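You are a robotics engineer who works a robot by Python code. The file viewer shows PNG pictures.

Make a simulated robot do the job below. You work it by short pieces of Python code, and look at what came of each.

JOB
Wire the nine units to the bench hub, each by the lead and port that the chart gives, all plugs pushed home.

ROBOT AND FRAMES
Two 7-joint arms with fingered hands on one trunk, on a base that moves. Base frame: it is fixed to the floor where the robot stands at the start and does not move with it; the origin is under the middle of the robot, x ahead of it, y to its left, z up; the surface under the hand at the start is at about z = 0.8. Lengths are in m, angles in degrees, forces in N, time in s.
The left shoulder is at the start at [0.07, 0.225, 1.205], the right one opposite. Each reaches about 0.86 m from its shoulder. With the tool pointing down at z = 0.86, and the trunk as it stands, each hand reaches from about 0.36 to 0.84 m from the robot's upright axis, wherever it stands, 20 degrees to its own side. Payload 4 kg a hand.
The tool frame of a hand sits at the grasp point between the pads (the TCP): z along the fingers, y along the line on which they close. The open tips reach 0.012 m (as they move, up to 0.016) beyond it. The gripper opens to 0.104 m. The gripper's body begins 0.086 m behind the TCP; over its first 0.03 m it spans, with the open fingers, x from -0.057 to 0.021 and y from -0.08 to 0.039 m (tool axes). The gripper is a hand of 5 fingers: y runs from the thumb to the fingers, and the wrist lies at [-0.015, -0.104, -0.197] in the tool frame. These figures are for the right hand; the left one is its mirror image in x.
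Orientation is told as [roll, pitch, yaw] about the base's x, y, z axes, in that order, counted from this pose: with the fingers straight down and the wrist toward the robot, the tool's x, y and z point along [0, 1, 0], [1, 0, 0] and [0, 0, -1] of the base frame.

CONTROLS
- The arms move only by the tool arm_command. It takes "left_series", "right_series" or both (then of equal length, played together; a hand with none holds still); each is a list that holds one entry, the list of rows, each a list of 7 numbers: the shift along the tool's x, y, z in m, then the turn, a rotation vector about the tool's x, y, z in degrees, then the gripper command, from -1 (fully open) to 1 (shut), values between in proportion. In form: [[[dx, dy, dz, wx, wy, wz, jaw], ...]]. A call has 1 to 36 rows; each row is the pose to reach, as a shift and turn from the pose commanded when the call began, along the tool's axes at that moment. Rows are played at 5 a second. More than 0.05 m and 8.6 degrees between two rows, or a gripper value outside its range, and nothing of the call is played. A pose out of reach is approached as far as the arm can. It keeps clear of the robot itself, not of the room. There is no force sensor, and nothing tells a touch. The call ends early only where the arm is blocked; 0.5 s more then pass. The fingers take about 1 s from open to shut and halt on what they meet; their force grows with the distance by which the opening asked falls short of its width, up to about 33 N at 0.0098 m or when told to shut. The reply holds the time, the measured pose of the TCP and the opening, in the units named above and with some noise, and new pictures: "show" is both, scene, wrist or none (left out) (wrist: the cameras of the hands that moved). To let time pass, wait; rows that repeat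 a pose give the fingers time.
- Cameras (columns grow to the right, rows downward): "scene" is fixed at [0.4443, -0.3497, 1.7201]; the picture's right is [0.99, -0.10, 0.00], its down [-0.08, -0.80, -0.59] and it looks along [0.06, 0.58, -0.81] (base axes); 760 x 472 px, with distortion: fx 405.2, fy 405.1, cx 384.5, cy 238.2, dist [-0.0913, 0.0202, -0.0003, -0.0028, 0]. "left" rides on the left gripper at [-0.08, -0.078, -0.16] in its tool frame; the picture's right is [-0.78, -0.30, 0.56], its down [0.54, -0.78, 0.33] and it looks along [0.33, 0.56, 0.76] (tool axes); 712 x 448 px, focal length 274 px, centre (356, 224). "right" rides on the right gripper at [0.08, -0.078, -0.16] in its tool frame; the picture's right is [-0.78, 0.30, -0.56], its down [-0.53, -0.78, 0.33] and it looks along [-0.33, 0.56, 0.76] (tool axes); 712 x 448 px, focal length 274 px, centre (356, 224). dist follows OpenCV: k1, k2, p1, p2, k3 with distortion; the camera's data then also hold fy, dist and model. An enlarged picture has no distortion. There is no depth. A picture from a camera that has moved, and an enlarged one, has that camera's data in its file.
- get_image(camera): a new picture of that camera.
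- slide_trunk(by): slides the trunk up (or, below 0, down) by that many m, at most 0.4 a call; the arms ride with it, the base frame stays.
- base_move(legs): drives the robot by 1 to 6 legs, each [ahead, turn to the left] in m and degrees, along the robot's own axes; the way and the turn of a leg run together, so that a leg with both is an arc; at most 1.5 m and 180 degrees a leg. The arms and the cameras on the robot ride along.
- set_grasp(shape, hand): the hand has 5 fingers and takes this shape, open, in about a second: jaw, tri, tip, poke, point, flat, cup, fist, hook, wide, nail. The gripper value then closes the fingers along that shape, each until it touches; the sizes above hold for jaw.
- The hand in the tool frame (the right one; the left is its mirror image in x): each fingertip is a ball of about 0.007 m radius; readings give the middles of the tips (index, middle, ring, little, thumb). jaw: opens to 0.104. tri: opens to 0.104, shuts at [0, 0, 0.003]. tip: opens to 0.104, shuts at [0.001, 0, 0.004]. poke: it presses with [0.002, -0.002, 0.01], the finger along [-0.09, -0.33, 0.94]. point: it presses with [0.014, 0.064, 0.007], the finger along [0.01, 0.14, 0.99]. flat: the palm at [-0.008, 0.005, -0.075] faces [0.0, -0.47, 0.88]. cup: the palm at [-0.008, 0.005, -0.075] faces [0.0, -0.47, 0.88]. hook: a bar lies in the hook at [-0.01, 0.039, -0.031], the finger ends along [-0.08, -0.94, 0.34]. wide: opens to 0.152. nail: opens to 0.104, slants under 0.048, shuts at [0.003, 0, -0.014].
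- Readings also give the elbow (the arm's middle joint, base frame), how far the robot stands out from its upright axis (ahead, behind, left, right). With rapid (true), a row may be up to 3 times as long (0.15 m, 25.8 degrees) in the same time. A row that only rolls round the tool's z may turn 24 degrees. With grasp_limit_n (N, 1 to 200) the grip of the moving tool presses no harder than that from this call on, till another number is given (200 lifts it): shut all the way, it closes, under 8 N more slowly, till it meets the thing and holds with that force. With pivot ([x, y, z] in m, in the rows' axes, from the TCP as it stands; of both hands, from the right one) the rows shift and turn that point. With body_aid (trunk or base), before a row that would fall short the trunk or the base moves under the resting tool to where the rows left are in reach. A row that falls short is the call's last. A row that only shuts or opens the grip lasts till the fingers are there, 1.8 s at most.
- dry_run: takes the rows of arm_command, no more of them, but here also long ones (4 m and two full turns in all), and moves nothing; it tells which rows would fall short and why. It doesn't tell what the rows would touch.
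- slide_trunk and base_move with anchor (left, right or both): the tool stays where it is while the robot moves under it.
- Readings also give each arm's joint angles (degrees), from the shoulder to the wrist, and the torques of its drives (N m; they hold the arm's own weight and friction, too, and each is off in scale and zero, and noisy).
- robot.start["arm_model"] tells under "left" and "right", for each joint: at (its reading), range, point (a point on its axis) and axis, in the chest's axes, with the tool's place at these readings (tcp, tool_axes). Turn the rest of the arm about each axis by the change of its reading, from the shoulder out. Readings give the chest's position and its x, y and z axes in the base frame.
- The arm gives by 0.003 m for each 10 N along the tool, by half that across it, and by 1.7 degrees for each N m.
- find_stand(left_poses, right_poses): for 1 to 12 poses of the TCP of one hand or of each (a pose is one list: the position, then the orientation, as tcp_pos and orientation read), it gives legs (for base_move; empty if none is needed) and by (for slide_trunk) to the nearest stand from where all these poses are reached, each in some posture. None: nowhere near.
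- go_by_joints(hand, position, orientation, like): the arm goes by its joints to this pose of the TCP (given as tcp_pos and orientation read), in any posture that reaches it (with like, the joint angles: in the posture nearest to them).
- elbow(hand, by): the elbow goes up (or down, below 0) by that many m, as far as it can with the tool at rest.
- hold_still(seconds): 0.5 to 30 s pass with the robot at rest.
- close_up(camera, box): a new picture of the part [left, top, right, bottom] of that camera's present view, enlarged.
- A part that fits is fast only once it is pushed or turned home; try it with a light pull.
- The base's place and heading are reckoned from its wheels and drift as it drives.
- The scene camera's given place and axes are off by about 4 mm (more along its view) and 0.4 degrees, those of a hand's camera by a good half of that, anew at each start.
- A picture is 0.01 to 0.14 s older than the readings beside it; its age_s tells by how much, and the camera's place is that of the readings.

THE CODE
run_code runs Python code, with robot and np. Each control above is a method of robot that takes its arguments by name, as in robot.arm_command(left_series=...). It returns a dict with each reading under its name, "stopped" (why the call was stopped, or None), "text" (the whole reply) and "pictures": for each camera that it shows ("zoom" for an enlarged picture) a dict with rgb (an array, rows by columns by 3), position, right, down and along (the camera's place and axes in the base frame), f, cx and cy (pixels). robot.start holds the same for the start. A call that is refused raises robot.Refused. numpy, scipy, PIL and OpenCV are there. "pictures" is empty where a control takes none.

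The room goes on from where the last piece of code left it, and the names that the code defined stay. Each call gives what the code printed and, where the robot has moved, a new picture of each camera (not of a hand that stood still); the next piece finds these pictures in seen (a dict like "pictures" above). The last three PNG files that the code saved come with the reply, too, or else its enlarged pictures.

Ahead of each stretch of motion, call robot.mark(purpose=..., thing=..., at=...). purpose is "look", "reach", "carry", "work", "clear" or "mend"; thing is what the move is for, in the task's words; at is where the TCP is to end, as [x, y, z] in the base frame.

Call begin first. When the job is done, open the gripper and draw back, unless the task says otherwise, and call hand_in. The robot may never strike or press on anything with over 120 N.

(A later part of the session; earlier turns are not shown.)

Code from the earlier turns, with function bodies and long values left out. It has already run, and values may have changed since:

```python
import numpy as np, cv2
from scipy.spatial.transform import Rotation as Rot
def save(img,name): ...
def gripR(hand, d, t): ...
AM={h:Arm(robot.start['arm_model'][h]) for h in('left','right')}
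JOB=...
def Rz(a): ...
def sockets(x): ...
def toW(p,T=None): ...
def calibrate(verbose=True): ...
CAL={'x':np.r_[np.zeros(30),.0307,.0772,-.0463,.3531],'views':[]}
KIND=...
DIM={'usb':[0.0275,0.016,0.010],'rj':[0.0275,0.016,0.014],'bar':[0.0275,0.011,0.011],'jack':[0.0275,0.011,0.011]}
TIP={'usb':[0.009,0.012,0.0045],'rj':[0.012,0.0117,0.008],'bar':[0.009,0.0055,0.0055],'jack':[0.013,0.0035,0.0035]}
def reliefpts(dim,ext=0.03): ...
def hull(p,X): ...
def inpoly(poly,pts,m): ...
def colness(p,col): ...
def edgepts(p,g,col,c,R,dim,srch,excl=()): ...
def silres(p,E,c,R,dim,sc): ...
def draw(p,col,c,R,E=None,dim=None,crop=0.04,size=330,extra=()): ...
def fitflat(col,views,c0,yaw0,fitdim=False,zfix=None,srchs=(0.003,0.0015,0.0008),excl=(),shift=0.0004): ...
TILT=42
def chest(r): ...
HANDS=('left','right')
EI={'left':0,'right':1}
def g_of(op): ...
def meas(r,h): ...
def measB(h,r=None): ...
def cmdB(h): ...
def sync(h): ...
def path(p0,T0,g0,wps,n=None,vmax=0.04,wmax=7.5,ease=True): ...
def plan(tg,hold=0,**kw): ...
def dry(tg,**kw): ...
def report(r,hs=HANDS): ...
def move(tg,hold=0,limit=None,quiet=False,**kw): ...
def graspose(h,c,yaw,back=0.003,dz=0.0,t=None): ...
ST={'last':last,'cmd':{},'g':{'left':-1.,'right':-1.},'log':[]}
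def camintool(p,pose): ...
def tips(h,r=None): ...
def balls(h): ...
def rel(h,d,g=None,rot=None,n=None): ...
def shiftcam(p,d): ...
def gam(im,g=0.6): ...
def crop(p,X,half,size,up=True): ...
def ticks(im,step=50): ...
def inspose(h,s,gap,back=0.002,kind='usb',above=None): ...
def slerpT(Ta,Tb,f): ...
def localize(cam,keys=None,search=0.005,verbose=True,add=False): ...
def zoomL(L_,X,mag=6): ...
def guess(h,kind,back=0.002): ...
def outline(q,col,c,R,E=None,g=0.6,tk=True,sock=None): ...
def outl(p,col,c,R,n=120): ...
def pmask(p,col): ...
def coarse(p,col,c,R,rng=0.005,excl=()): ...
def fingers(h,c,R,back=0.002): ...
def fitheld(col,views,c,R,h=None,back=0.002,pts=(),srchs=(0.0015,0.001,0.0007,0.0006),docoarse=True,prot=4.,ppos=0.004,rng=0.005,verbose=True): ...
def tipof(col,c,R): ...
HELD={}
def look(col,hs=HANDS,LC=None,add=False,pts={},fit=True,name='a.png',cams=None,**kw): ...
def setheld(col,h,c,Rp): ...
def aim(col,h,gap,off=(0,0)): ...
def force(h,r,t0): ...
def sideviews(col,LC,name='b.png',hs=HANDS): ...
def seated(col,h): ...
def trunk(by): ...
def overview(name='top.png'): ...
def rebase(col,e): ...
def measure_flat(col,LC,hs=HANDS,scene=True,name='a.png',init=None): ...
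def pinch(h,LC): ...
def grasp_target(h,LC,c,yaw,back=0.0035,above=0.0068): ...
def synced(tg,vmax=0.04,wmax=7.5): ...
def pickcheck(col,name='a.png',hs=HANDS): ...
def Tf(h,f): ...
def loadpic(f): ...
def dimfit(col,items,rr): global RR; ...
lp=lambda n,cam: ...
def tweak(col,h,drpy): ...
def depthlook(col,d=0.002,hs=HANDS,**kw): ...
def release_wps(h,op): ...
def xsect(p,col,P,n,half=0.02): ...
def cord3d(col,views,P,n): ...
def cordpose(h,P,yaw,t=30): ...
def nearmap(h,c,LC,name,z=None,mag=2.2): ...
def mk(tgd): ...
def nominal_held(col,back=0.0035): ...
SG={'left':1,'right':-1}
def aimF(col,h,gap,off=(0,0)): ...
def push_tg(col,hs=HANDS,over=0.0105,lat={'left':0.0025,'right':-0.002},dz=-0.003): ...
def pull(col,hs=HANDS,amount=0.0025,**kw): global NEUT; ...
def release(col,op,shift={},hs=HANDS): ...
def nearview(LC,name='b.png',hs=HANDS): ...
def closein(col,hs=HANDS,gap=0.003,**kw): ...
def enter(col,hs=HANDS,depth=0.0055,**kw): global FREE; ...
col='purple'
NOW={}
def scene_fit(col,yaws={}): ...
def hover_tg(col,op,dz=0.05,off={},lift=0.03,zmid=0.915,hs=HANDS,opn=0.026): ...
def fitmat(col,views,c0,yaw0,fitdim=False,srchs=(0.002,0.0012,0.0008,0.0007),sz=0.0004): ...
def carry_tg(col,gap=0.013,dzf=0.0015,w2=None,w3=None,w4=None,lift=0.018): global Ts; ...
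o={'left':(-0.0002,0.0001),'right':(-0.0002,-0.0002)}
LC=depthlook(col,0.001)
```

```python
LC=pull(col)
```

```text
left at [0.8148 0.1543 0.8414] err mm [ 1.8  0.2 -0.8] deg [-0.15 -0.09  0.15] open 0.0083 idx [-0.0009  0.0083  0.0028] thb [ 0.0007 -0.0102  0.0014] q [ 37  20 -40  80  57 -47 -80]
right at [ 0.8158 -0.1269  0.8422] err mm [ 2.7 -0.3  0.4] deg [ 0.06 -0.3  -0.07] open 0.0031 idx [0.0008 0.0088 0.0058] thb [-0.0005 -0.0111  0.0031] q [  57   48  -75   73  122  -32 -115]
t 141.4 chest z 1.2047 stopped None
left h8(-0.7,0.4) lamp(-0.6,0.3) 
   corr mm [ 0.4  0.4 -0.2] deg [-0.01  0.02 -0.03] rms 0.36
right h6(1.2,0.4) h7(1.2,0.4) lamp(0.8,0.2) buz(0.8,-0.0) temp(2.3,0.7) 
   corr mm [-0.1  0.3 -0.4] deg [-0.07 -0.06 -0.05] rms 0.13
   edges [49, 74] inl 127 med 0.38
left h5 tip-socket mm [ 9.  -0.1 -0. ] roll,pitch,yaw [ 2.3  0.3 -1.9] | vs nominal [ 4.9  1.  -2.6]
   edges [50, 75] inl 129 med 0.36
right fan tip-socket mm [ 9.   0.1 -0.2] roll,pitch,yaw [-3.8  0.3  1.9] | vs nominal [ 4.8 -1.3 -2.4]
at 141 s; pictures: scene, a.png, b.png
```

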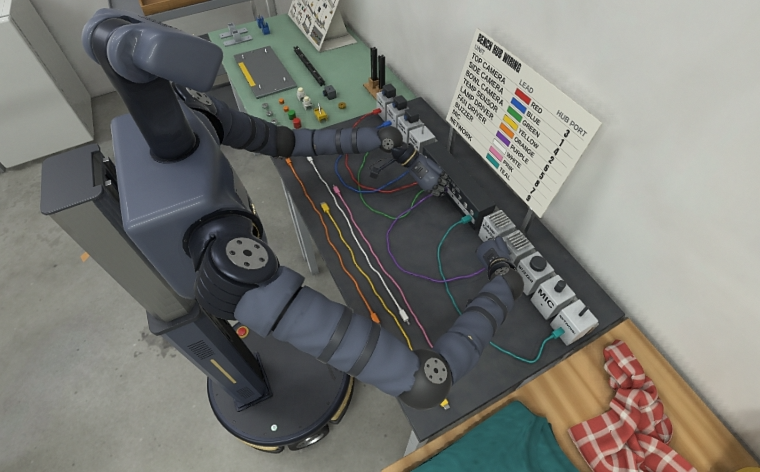

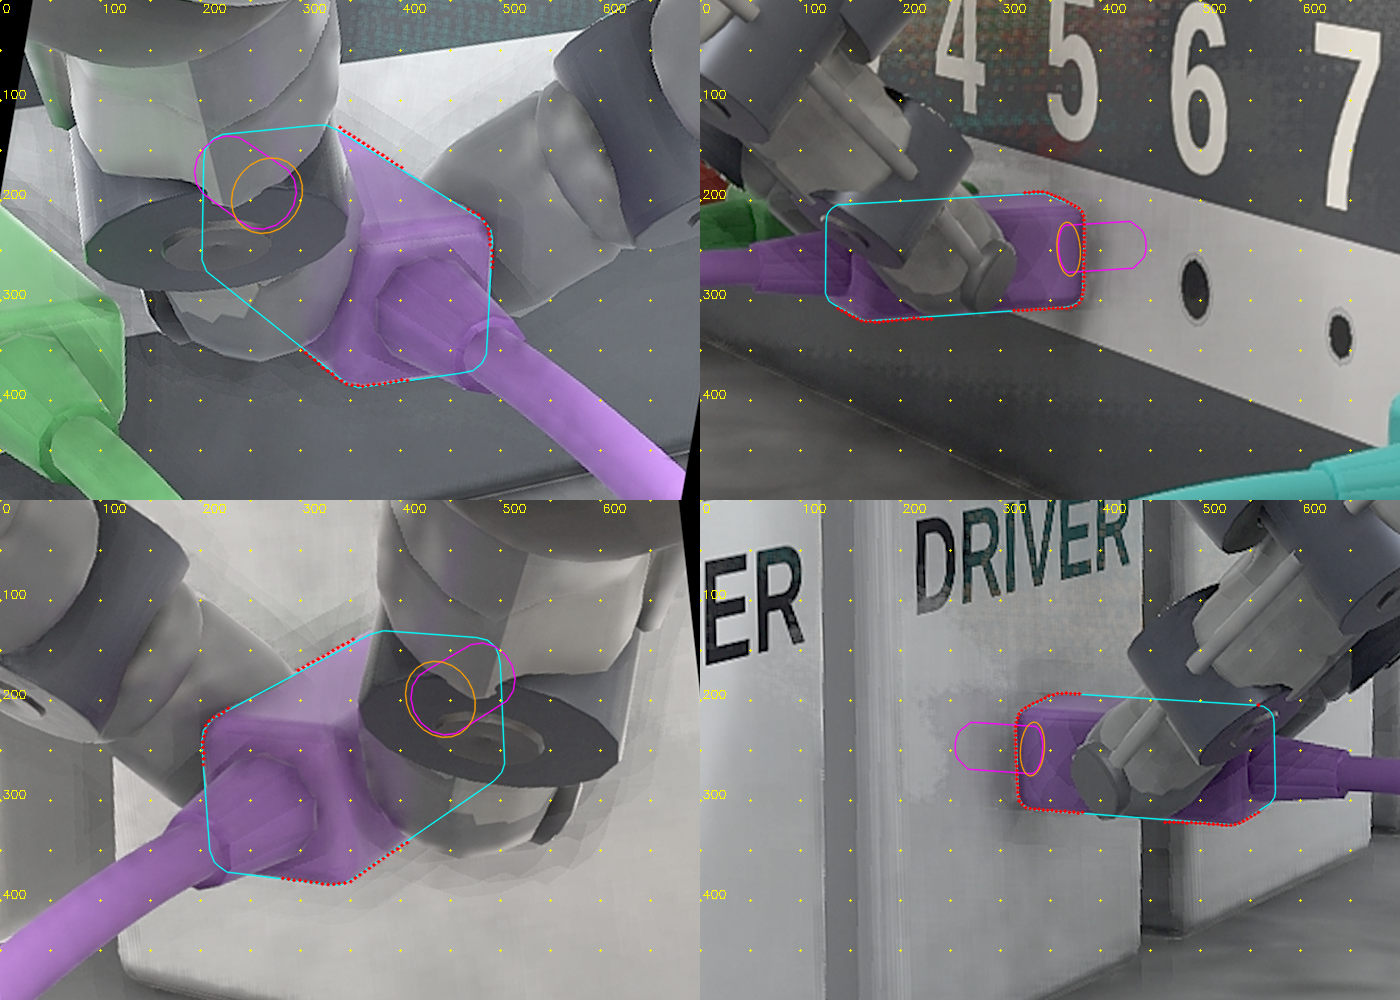

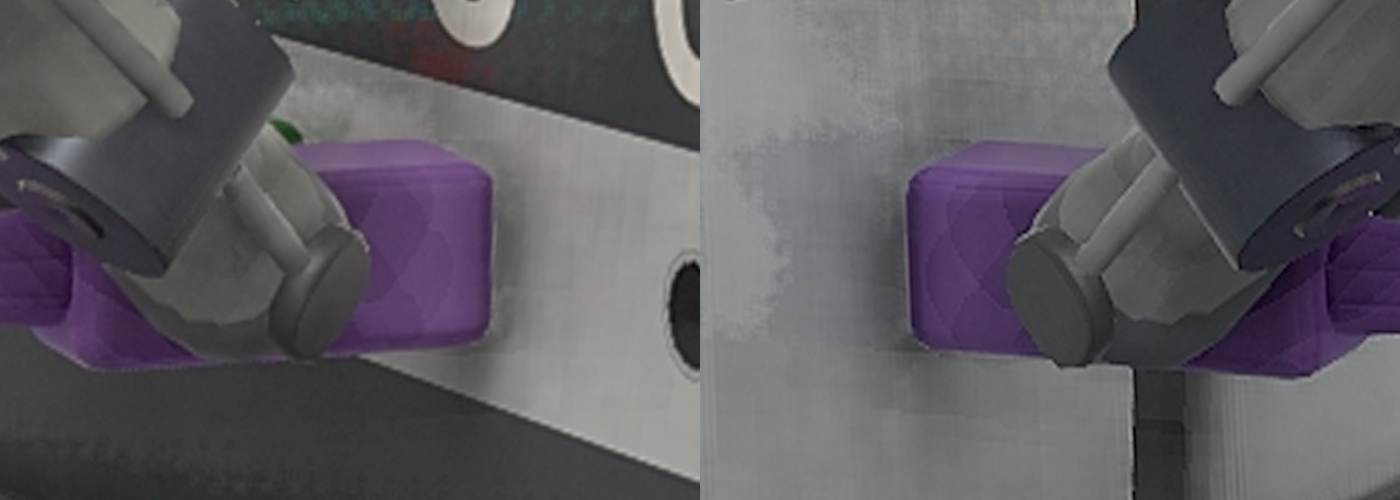

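```python
r=release(col,{'left':0.018,'right':0.022},shift={'left':-0.0015}); report(r); overview()
LC={h:localize(h,verbose=False) for h in HANDS}; nearview(LC)
```

```text
left at [0.8161 0.1516 0.8409] err mm [ 0.1 -1.  -0.8] deg [-0.15 -0.09  0.15] open 0.0195 idx [-0.0067  0.0142  0.004 ] thb [ 0.0001 -0.0151  0.003 ] q [ 37  20 -41  79  58 -46 -80]
right at [ 0.8161 -0.1265  0.8422] err mm [0.  0.1 0.9] deg [-0.04 -0.3  -0.07] open 0.0225 idx [0.     0.0175 0.004 ] thb [-0.0005 -0.0188  0.0029] q [  57   47  -74   72  121  -32 -116]
t 143.3 chest z 1.2046 stopped None
at 143 s; pictures: scene, right, left, top.png, b.png
```

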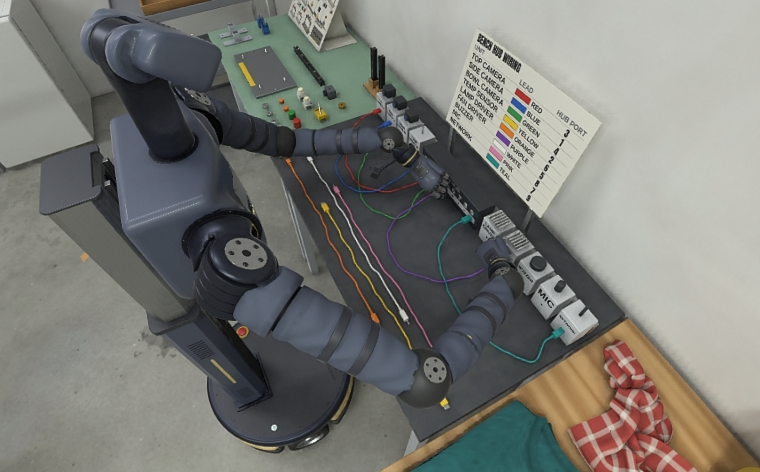

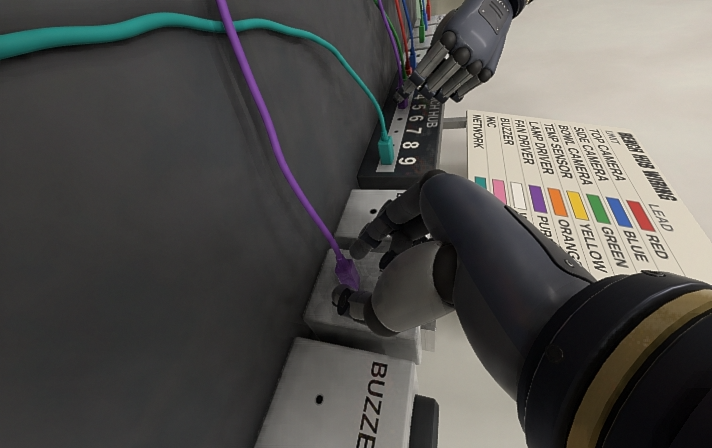

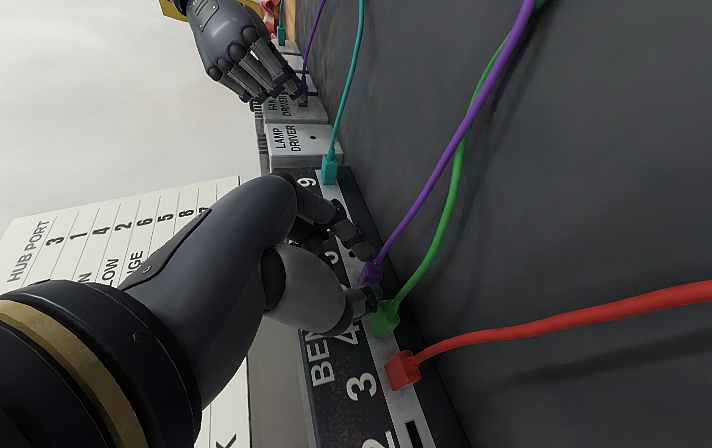

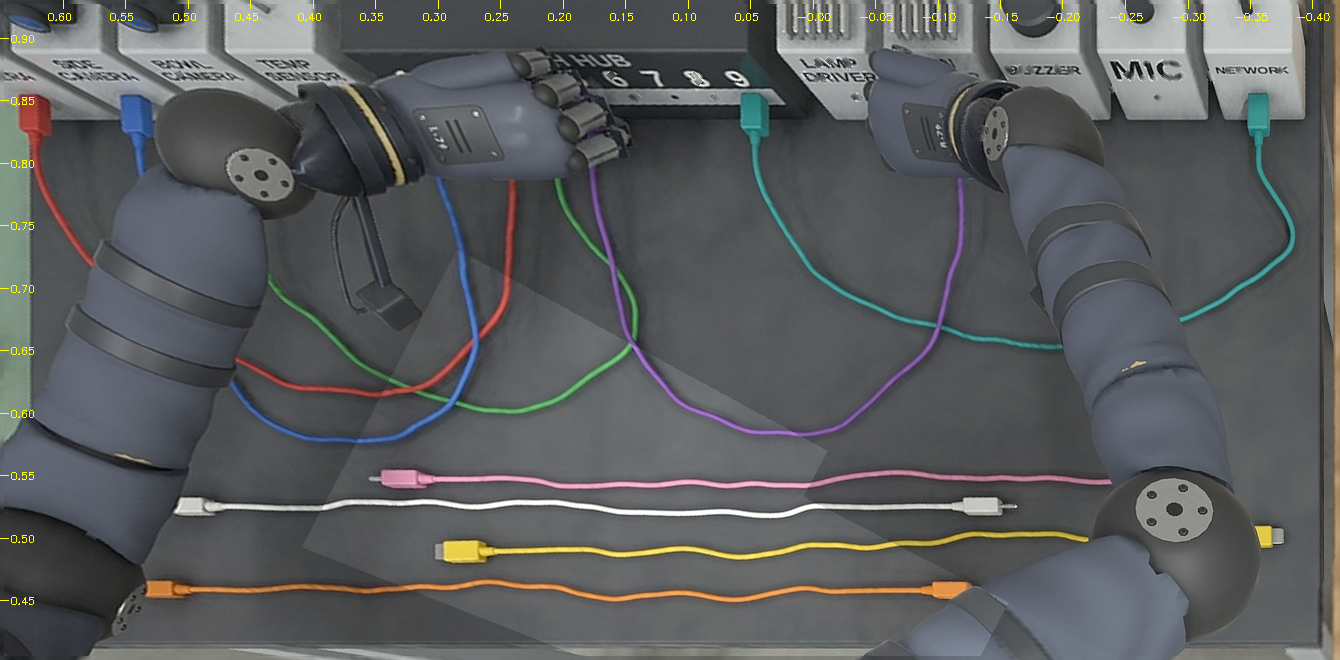

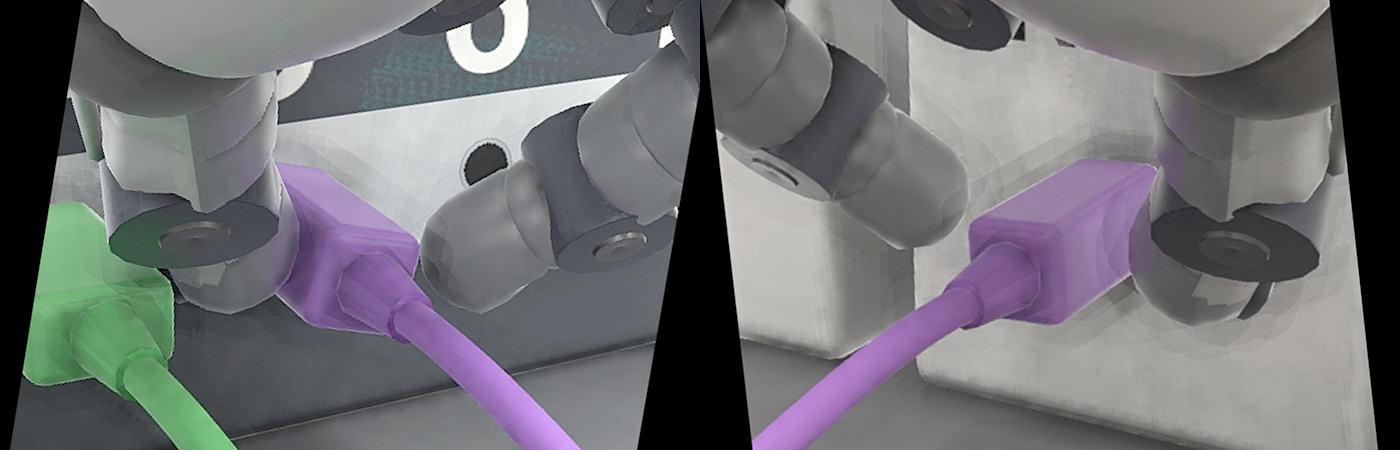

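```python
col='pink'; DIM['jack']=[0.028,0.0118,0.0118]; DIM_now=DIM['jack']
for h in HANDS: NOW[col,h]=rebase(col,EI[h]); print(NOW[col,h])
tg=hover_tg(col,{'left':0.018,'right':0.022},dz=0.036,opn=0.020)
t2={h:tg[h]+[(*graspose(h,*NOW[col,h]),None)] for h in HANDS}
d=dry(t2)
```

```text
(array([0.546 , 0.3251, 0.8106]), np.float64(89.97988182458502))
(array([ 0.5452, -0.3071,  0.8106]), np.float64(-89.98926970100806))
20 rows; every row is in reach
left fingertips at the last pose, as now bent (base frame): [[0.408, 0.508, 0.802], [0.402, 0.476, 0.856], [0.397, 0.481, 0.873], [0.395, 0.485, 0.884], [0.379, 0.501, 0.808]]
right fingertips at the last pose, as now bent (base frame): [[0.639, -0.07, 0.807], [0.608, -0.052, 0.852], [0.609, -0.059, 0.868], [0.607, -0.064, 0.88], [0.604, -0.083, 0.808]]
at 143 s; pictures: scene
```

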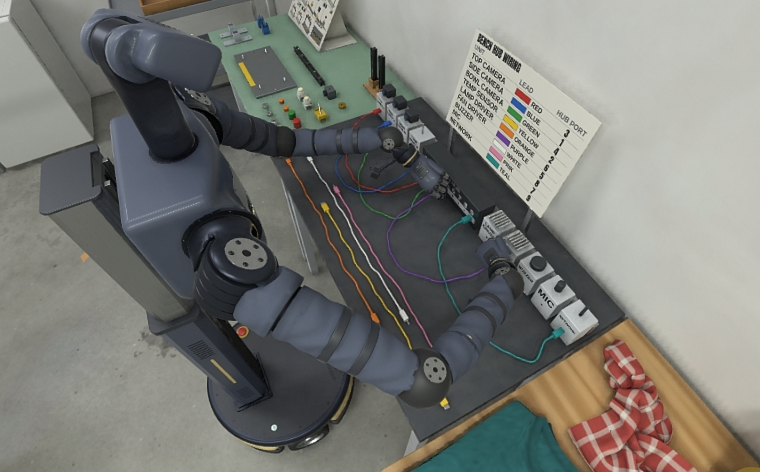

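```python
robot.mark(purpose='reach',thing='pink lead plugs',at=list(toW(graspose('right',*NOW[col,'right'])[0])))
r=move(tg,hold=1)
LC={h:localize(h,add=True,search=0.006) for h in HANDS}
def flat2(col,LC,fitdim=False,hs=HANDS):
    out={}; ims=[]
    for h in hs:
        c0,yaw=NOW[col,h]; z=zoomL(LC[h],c0,6); c,yaw,dm,dz,rms=fitmat(col,[z],c0,yaw,fitdim,srchs=(0.003,0.002,0.0012,0.0008,0.0007))
        print(h,c.round(4),round(yaw,1),dm,'vs scene',((c-c0)*1e3).round(1),'rms',round(rms,2)); out[h]=(c,yaw)
        ims.append(outline(crop(z,c,0.03,(600,400)),col,c,Rz(yaw),tk=False))
    save(np.hstack(ims),'a.png'); return out
FL=flat2(col,LC,True)
for h in HANDS: nearmap(h,FL[h][0],LC,'n_%s.png'%h)
```

```text
left at [0.5473 0.3208 0.8513] err mm [1.4 0.7 1.4] deg [ 0.07 -0.1  -0.02] open 0.0187 idx [-0.0012  0.0174  0.0039] thb [ 0.0006 -0.0178  0.0035] q [  -4   11  -36  128  -47 -100    7]
right at [ 0.5448 -0.302   0.8494] err mm [-0.4  0.1 -0.5] deg [-0.13 -0.1   0.05] open 0.0225 idx [0.0007 0.0165 0.0042] thb [-0.0002 -0.0182  0.0029] q [ 34  73 -76 131  -1 -89  56]
t 147.7 chest z 1.2042 stopped None
left h2(-0.5,-1.1) temp(-0.3,-1.1) 
   corr mm [-0.5  0.   0.4] deg [-0.01 -0.06 -0.08] rms 0.32
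right mic(0.9,-0.1) 
   corr mm [0.1 0.2 0.1] deg [-0.07  0.01  0.02] rms 0.06
left [0.5457 0.3245 0.8106] 90.0 [0.028  0.0119 0.0117] vs scene [-0.3 -0.6 -0. ] rms 0.2
right [ 0.5458 -0.3051  0.8106] -89.9 [0.0281 0.0119 0.0117] vs scene [ 0.6  1.9 -0. ] rms 0.22
at 148 s; pictures: scene, right, left, a.png, n_left.png, n_right.png
```

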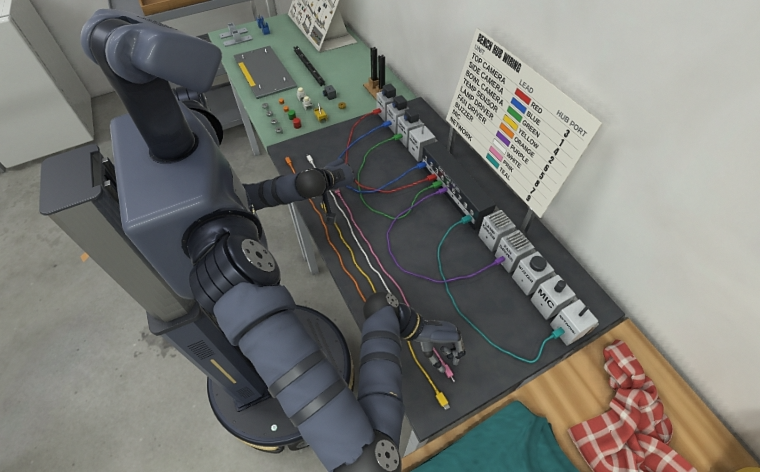

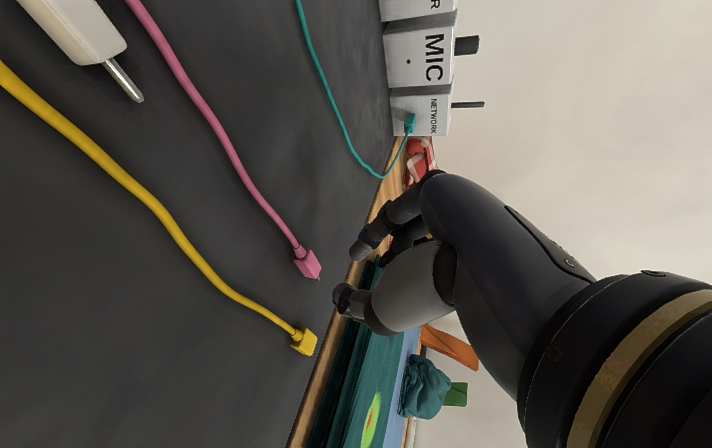

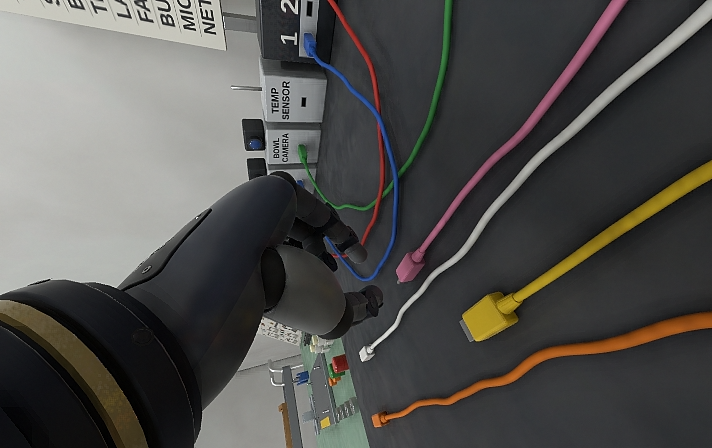

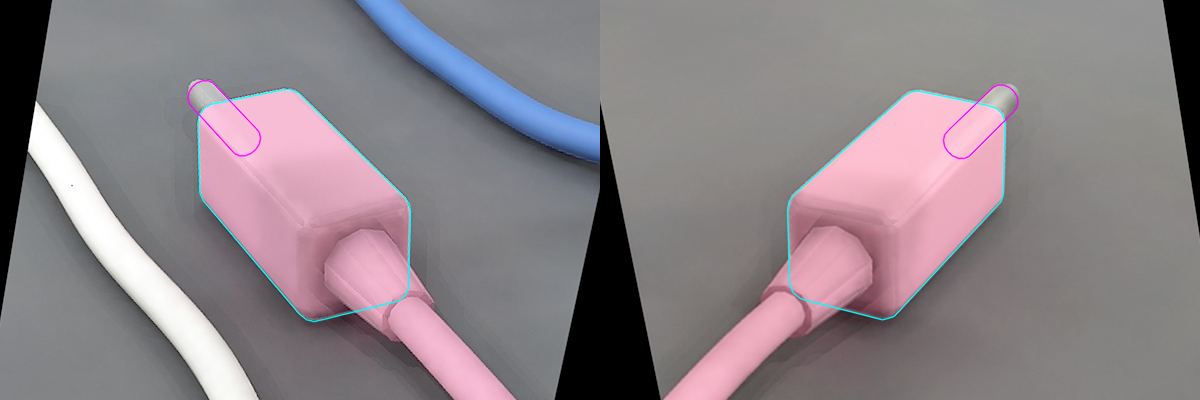

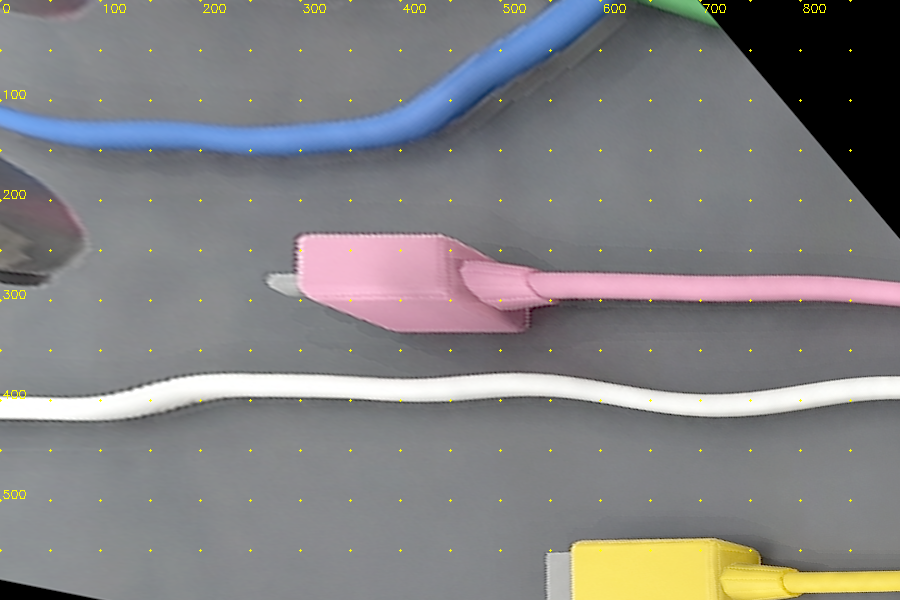

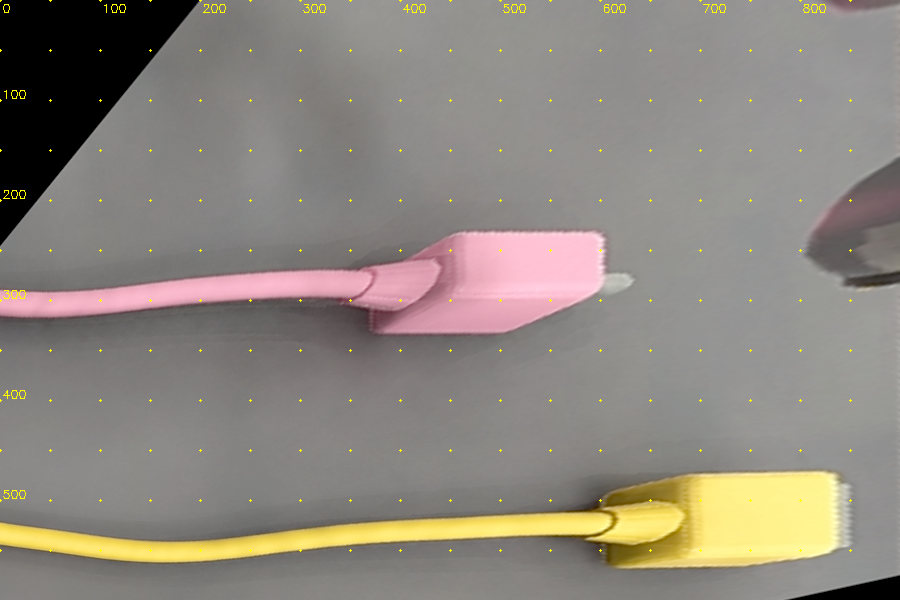

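```python
TIP['jack'][0]=0.014
GT={h:grasp_target(h,LC,*FL[h],back=0.0030,above=0.0075) for h in HANDS}
for h in HANDS: print(h,GT[h][0].round(4),graspose(h,*FL[h])[0].round(4))
pL,TL=GT['left']; pR,TR=GT['right']; pL=pL+[0.0008,0,0]
tg={'left':[(pL+[0,-0.034,0.016],TL,g_of(0.008),2),(pL+[0,-0.036,0.0003],TL,g_of(0.008),2),(pL+[0,-0.032,0.0003],TL,g_of(0.017),2),(pL+[0,0,0.0003],TL,g_of(0.017),3.5)],
    'right':[(pR+[0,0,0.026],TR,g_of(0.021),2),(pR+[0,0,0.016],TR,g_of(0.021),2),(pR+[0,0,0.009],TR,g_of(0.021),2),(pR,TR,g_of(0.021),3.5)]}
tg=synced(tg,0.02,7)
d=dry(tg,vmax=0.02,hold=1)
if 'every row is in reach' in d['text']:
    r=move(tg,vmax=0.02,hold=1)
    LC={h:localize(h,add=True,search=0.006) for h in HANDS}
    for h in HANDS: print(h,'pinch',pinch(h,LC).round(4),'plug',FL[h][0].round(4))
    nearview(LC)
```

```text
left [0.5451 0.3178 0.8145] [0.5457 0.3195 0.8139]
right [ 0.5462 -0.2995  0.8156] [ 0.5458 -0.3001  0.8139]
11 rows; every row is in reach
left fingertips at the last pose, as now bent (base frame): [[0.41, 0.511, 0.807], [0.4, 0.478, 0.852], [0.395, 0.483, 0.868], [0.392, 0.486, 0.881], [0.377, 0.498, 0.808]]
right fingertips at the last pose, as now bent (base frame): [[0.638, -0.068, 0.809], [0.608, -0.049, 0.852], [0.608, -0.057, 0.87], [0.607, -0.061, 0.882], [0.605, -0.08, 0.809]]
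left at [0.5468 0.3179 0.815 ] err mm [0.9 0.  0.2] deg [ 0.07 -0.1  -0.01] open 0.0151 idx [0.0001 0.0154 0.0039] thb [ 0.     -0.0164  0.0023] q [ -6  12 -36 122 -47 -96  13]
right at [ 0.5468 -0.3004  0.8165] err mm [ 0.5 -0.9  0.9] deg [-0.13 -0.1   0.04] open 0.0232 idx [0.0007 0.0165 0.0042] thb [-0.0004 -0.0189  0.0032] q [ 31  70 -77 126  -5 -88  58]
t 150.4 chest z 1.2047 stopped None
left temp(-0.4,-0.5) 
   corr mm [-0.2  0.1  0. ] deg [-0.03 -0.04 -0.02] rms 0.05
right mic(-0.1,-0.1) 
   corr mm [ 0. -0. -0.] deg [0.01 0.01 0.  ] rms 0.01
left pinch [0.547  0.3218 0.8115] plug [0.5457 0.3245 0.8106]
right pinch [ 0.5457 -0.3013  0.8126] plug [ 0.5458 -0.3051  0.8106]
at 150 s; pictures: scene, right, left, b.png
```

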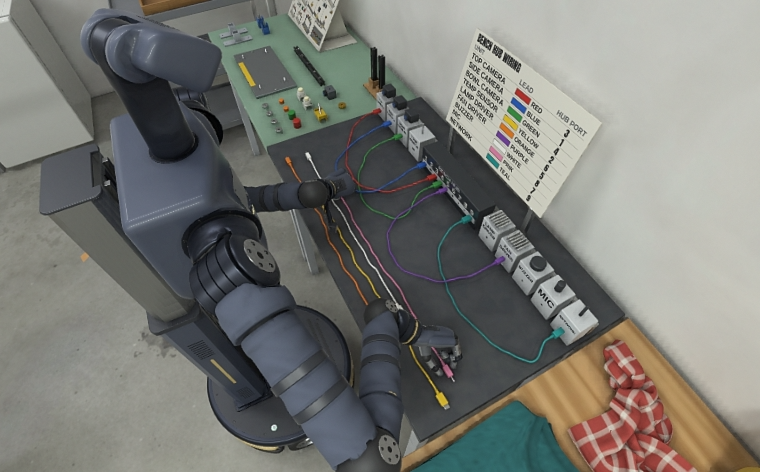

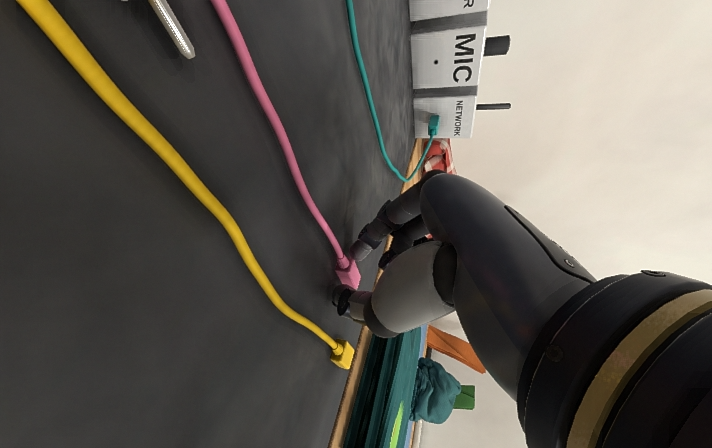

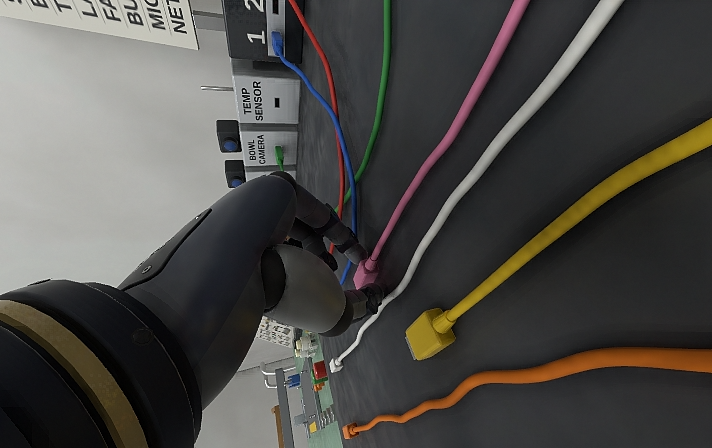

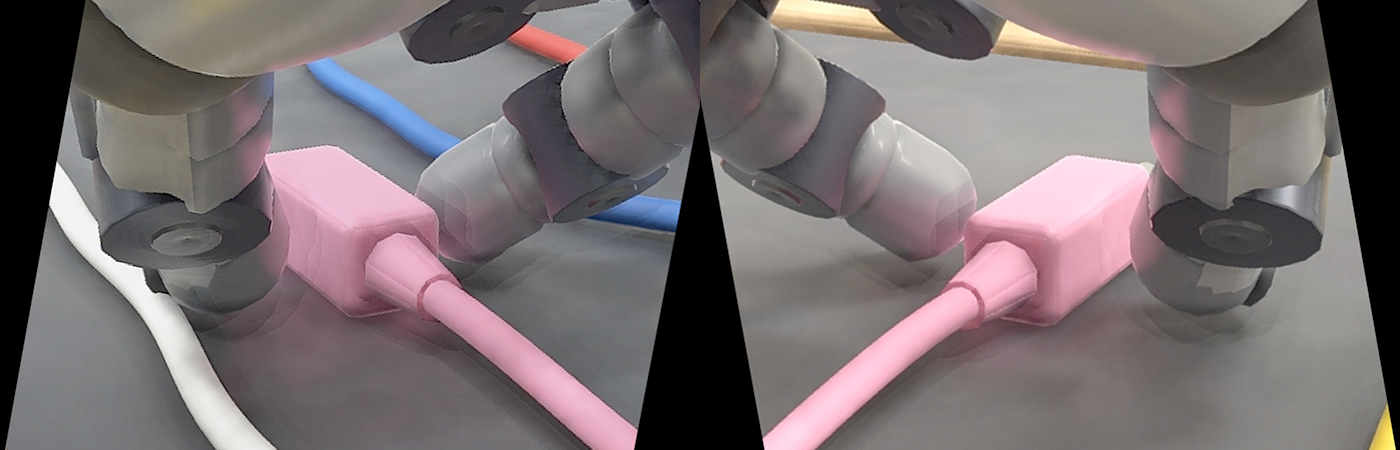

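```python
d={'left':[0.0,0.0,-0.0002],'right':[0.0003,0.0,-0.0010]}
r=move({h:[rel(h,d[h],g_of(0.014),n=1),rel(h,d[h],1.,n=1)] for h in HANDS},hold=2,limit=22,ease=False)
pickcheck(col)
tg=carry_tg(col,dzf=0.002)
for h in HANDS: print(h,[w[0].round(3) for w in tg[h]])
d=dry(tg,vmax=0.036,wmax=7,hold=2)
```

```text
left at [0.5458 0.3169 0.8154] err mm [-0.1 -1.   0.8] deg [ 0.07 -0.2   0.09] open 0.0062 idx [-0.0007  0.0103  0.0044] thb [-0.0006 -0.0096  0.0025] q [ -6  12 -36 122 -47 -96  13]
right at [ 0.5466 -0.2981  0.8159] err mm [0.  1.4 1.3] deg [-0.13 -0.2   0.04] open 0.0113 idx [0.0004 0.0087 0.0034] thb [-0.0001 -0.0114  0.0024] q [ 31  69 -77 126  -5 -88  58]
t 152.0 chest z 1.2046 stopped None
left [array([0.547, 0.316, 0.833]), array([0.655, 0.279, 0.895]), array([0.759, 0.137, 0.89 ]), array([0.783, 0.092, 0.865]), array([0.789, 0.092, 0.841])]
right [array([ 0.548, -0.297,  0.833]), array([ 0.656, -0.292,  0.895]), array([ 0.759, -0.286,  0.89 ]), array([ 0.783, -0.283,  0.865]), array([ 0.789, -0.283,  0.841])]
22 rows; every row is in reach
left fingertips at the last pose, as now bent (base frame): [[0.709, 0.373, 0.834], [0.673, 0.373, 0.885], [0.679, 0.38, 0.902], [0.683, 0.381, 0.913], [0.701, 0.392, 0.834]]
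right fingertips at the last pose, as now bent (base frame): [[0.839, 0.043, 0.835], [0.812, 0.019, 0.885], [0.821, 0.019, 0.902], [0.826, 0.019, 0.913], [0.846, 0.023, 0.836]]
at 152 s; pictures: scene, right, left, a.png
```

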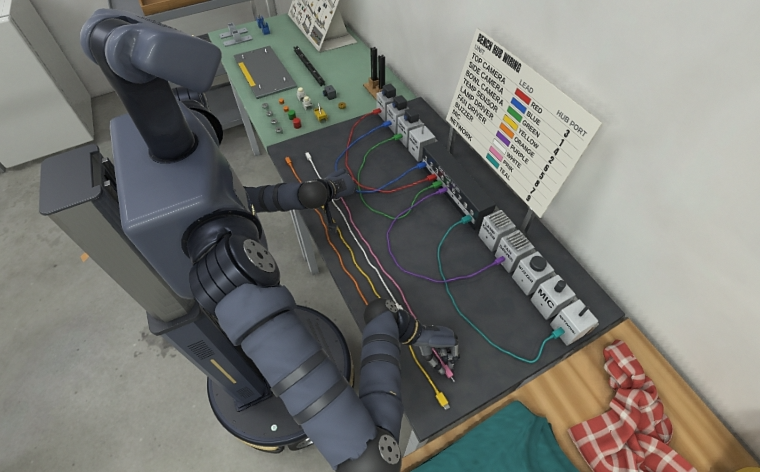

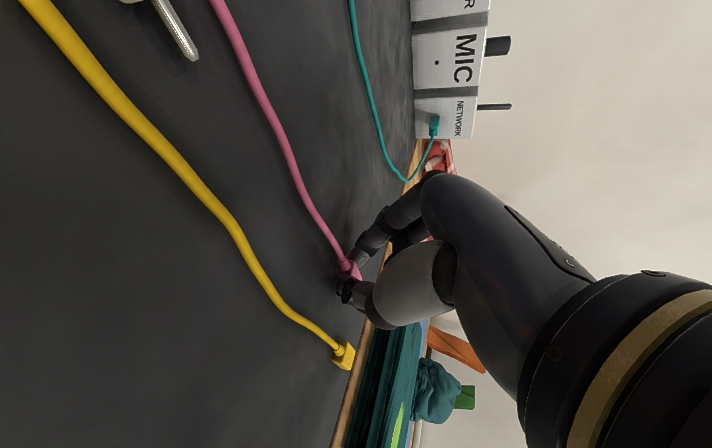

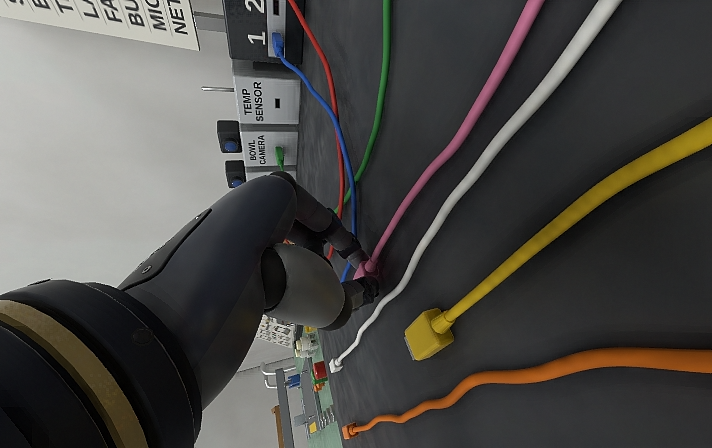

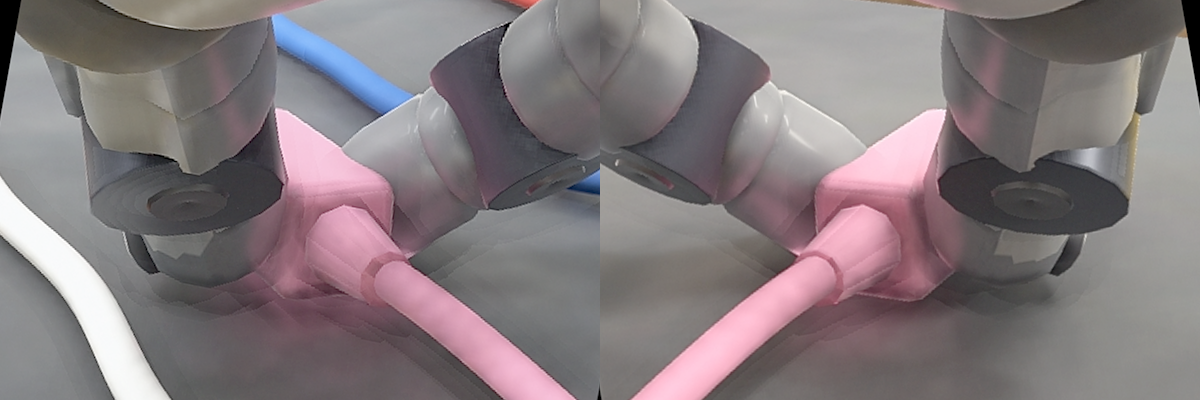

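```python
robot.mark(purpose='carry',thing='pink lead to hub port 7 and the mic',at=list(toW(tg['right'][-1][0])))
r=move(tg,vmax=0.036,wmax=7,hold=2)
nominal_held(col,0.005); LC=look(col,add=True)
```

```text
left at [0.7891 0.0915 0.8411] err mm [-0.1 -0.7 -0.3] deg [-0.03  0.2   0.06] open 0.0074 idx [-0.0006  0.0114  0.004 ] thb [-0.001  -0.0093  0.0023] q [ 37  15 -46  84  41 -47 -62]
right at [ 0.7866 -0.281   0.8427] err mm [-2.7  1.8  1.3] deg [-0.03  0.1  -0.14] open 0.0101 idx [0.0011 0.0104 0.0027] thb [ 0.0007 -0.0109  0.0019] q [  54   59  -72   66  135  -41 -134]
t 156.7 chest z 1.2051 stopped None
left h6(-1.3,0.6) h8(-1.4,0.5) lamp(-1.8,0.5) buz(-2.7,0.5) mic(-3.2,0.4) 
   corr mm [ 0.6  0.7 -0.1] deg [-0.08  0.06 -0.05] rms 0.09
right h6(-3.2,0.3) h7(-3.0,0.3) lamp(-2.0,0.1) 
   corr mm [ 0.2 -0.5 -0.1] deg [ 0.08  0.01 -0.05] rms 0.19
   edges [51, 76] inl 118 med 0.67
left h7 tip-socket mm [-11.3  -0.1  -0.3] roll,pitch,yaw [4.1 0.2 2.8] | vs nominal [ 3.2 -1.5 -2.2]
   edges [49, 78] inl 119 med 0.45
right mic tip-socket mm [-12.5  -0.8  -0. ] roll,pitch,yaw [-5.3 -0.5 -2.5] | vs nominal [ 2.   0.4 -2.3]
at 157 s; pictures: scene, right, left, a.png
```

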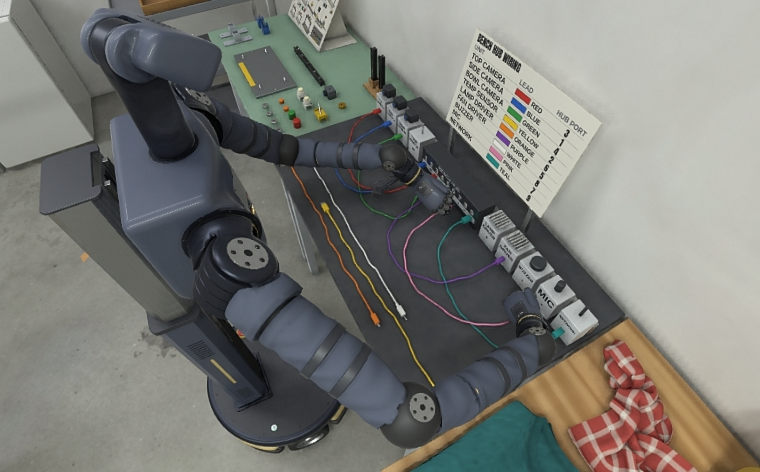

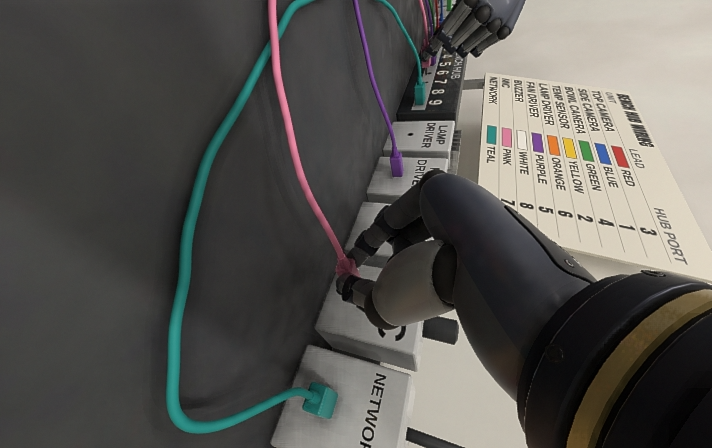

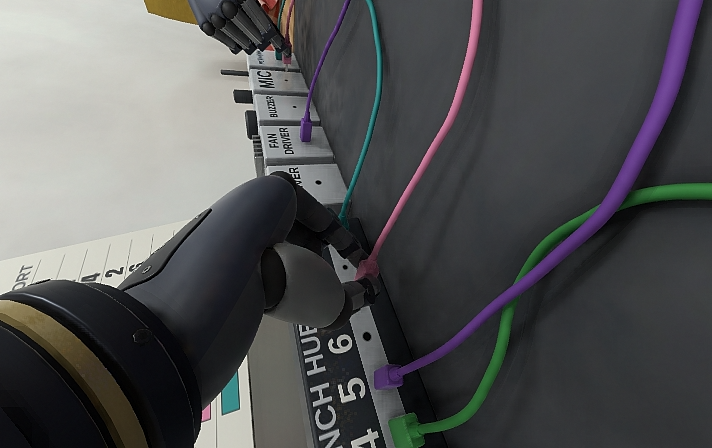

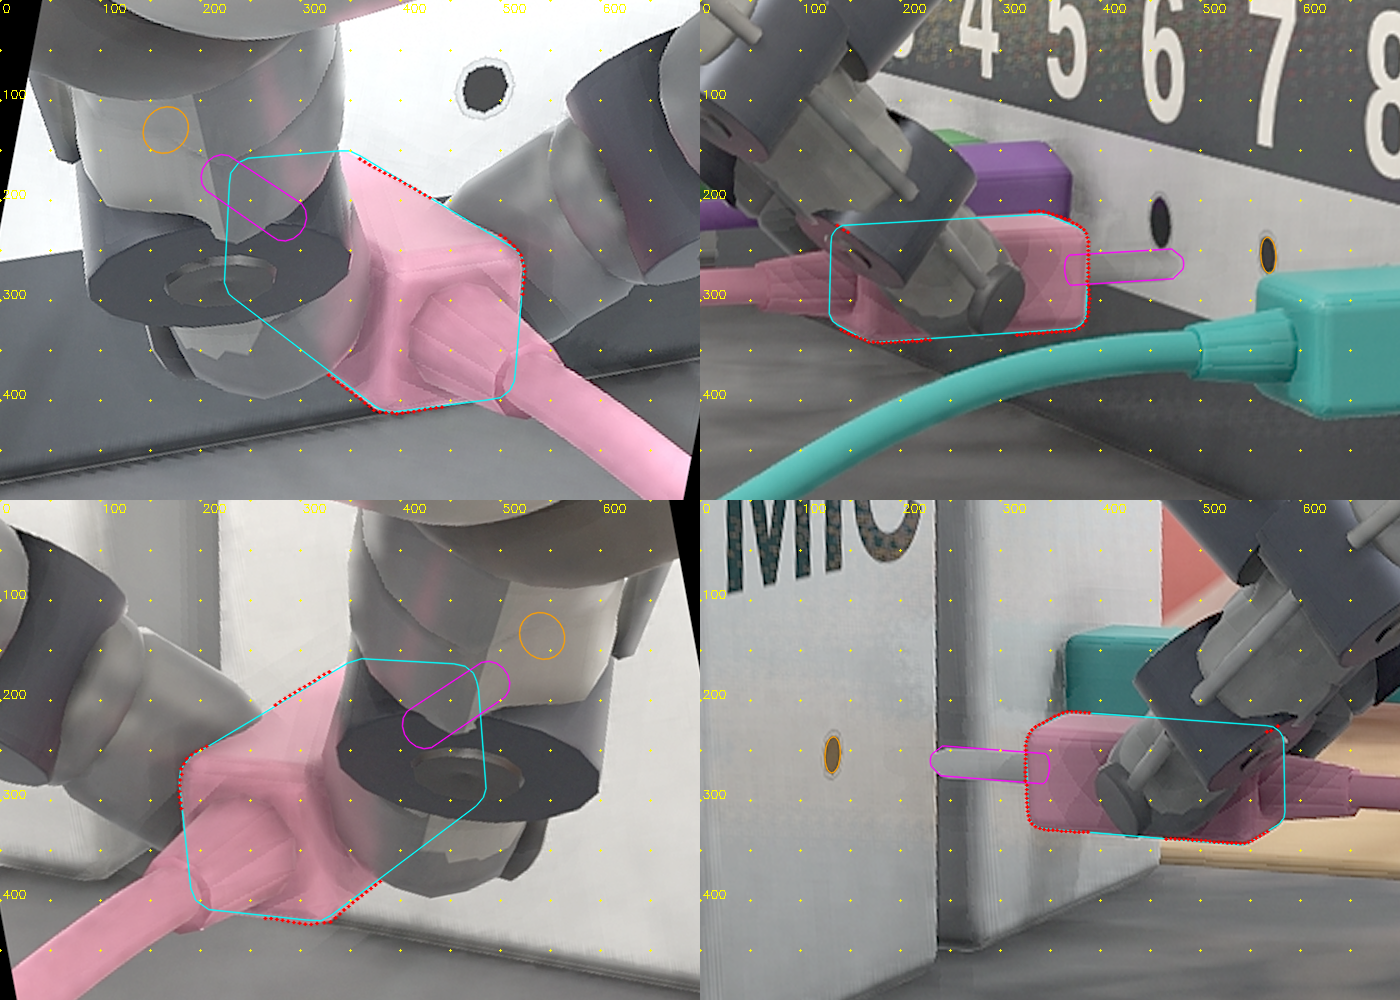

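```python
print(AM['right'].rng.tolist())
def aim(col,h,gap,off=(0,0)):
    ct,Rt=HELD[col,h]; k=KIND[col]; T=Rt.T.copy()
    if k in('bar','jack'):   # round pins: leave the roll of the plug as it is in the hand
        Tn=gripR(h,[1,0,0],TILT); a=Tn@Rt[:,0]; ax=np.cross(a,[1,0,0]); n=np.linalg.norm(ax)
        T=(Rot.from_rotvec(ax/n*np.arcsin(n)).as_matrix() if n>1e-9 else np.eye(3))@Tn
    c=sockets(CAL['x'])[JOB[col][EI[h]]]+np.array([-(gap+TIP[k][0]+DIM[k][0]/2),off[0],off[1]])
    return c-T@ct,T
d=dry({h:[(*aim(col,h,0.003),None),(*aim(col,h,-0.014-0.013,(SG[h]*0.003,-0.003)),None)] for h in HANDS},vmax=0.01)
if 'every row is in reach' in d['text']: LC=closein(col)
```

```text
[[-66.0, 170.0], [-23.0, 147.0], [-147.0, 147.0], [2.0, 144.0], [-164.0, 164.0], [-115.0, 115.0], [-172.0, 172.0]]
5 rows; every row is in reach
left fingertips at the last pose, as now bent (base frame): [[0.743, 0.391, 0.831], [0.705, 0.392, 0.884], [0.712, 0.396, 0.9], [0.717, 0.4, 0.911], [0.735, 0.41, 0.832]]
right fingertips at the last pose, as now bent (base frame): [[0.876, 0.054, 0.832], [0.85, 0.029, 0.884], [0.858, 0.03, 0.901], [0.864, 0.032, 0.912], [0.884, 0.035, 0.833]]
left at [0.7973 0.0954 0.8402] err mm [-0.3  1.3 -1.4] deg [-0.13  0.02  0.07] open 0.0074 idx [-0.0006  0.0114  0.004 ] thb [-0.001  -0.0093  0.0023] q [ 39  16 -47  81  48 -46 -69]
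right at [ 0.7983 -0.2845  0.8431] err mm [-0.6 -1.   1.3] deg [0.16 0.07 0.11] open 0.0101 idx [0.0011 0.0104 0.0027] thb [ 0.0007 -0.0109  0.0019] q [  55   56  -71   60  135  -47 -136]
t 157.8 chest z 1.205 stopped None
left h6(-0.6,-0.0) h8(-0.5,0.0) lamp(-0.3,0.1) buz(-0.4,0.1) 
   corr mm [ 0.1  0.2 -0.6] deg [-0.03  0.02  0.01] rms 0.22
right h6(1.1,-1.1) h7(1.0,-1.2) lamp(0.6,-0.9) 
   corr mm [ 0.3  0.1 -0. ] deg [-0.03  0.07  0.04] rms 0.32
   edges [49, 75] inl 122 med 0.39
left h7 tip-socket mm [-2.8  1.4  0.4] roll,pitch,yaw [ 4.9 -0.4  0.2] | vs nominal [ 3.3 -0.4 -2. ]
   edges [51, 82] inl 137 med 0.25
right mic tip-socket mm [-2.7 -0.3  0.6] roll,pitch,yaw [-4.3  0.2  0.9] | vs nominal [ 2.3 -0.2 -1.6]
at 158 s; pictures: scene, right, left, a.png
```

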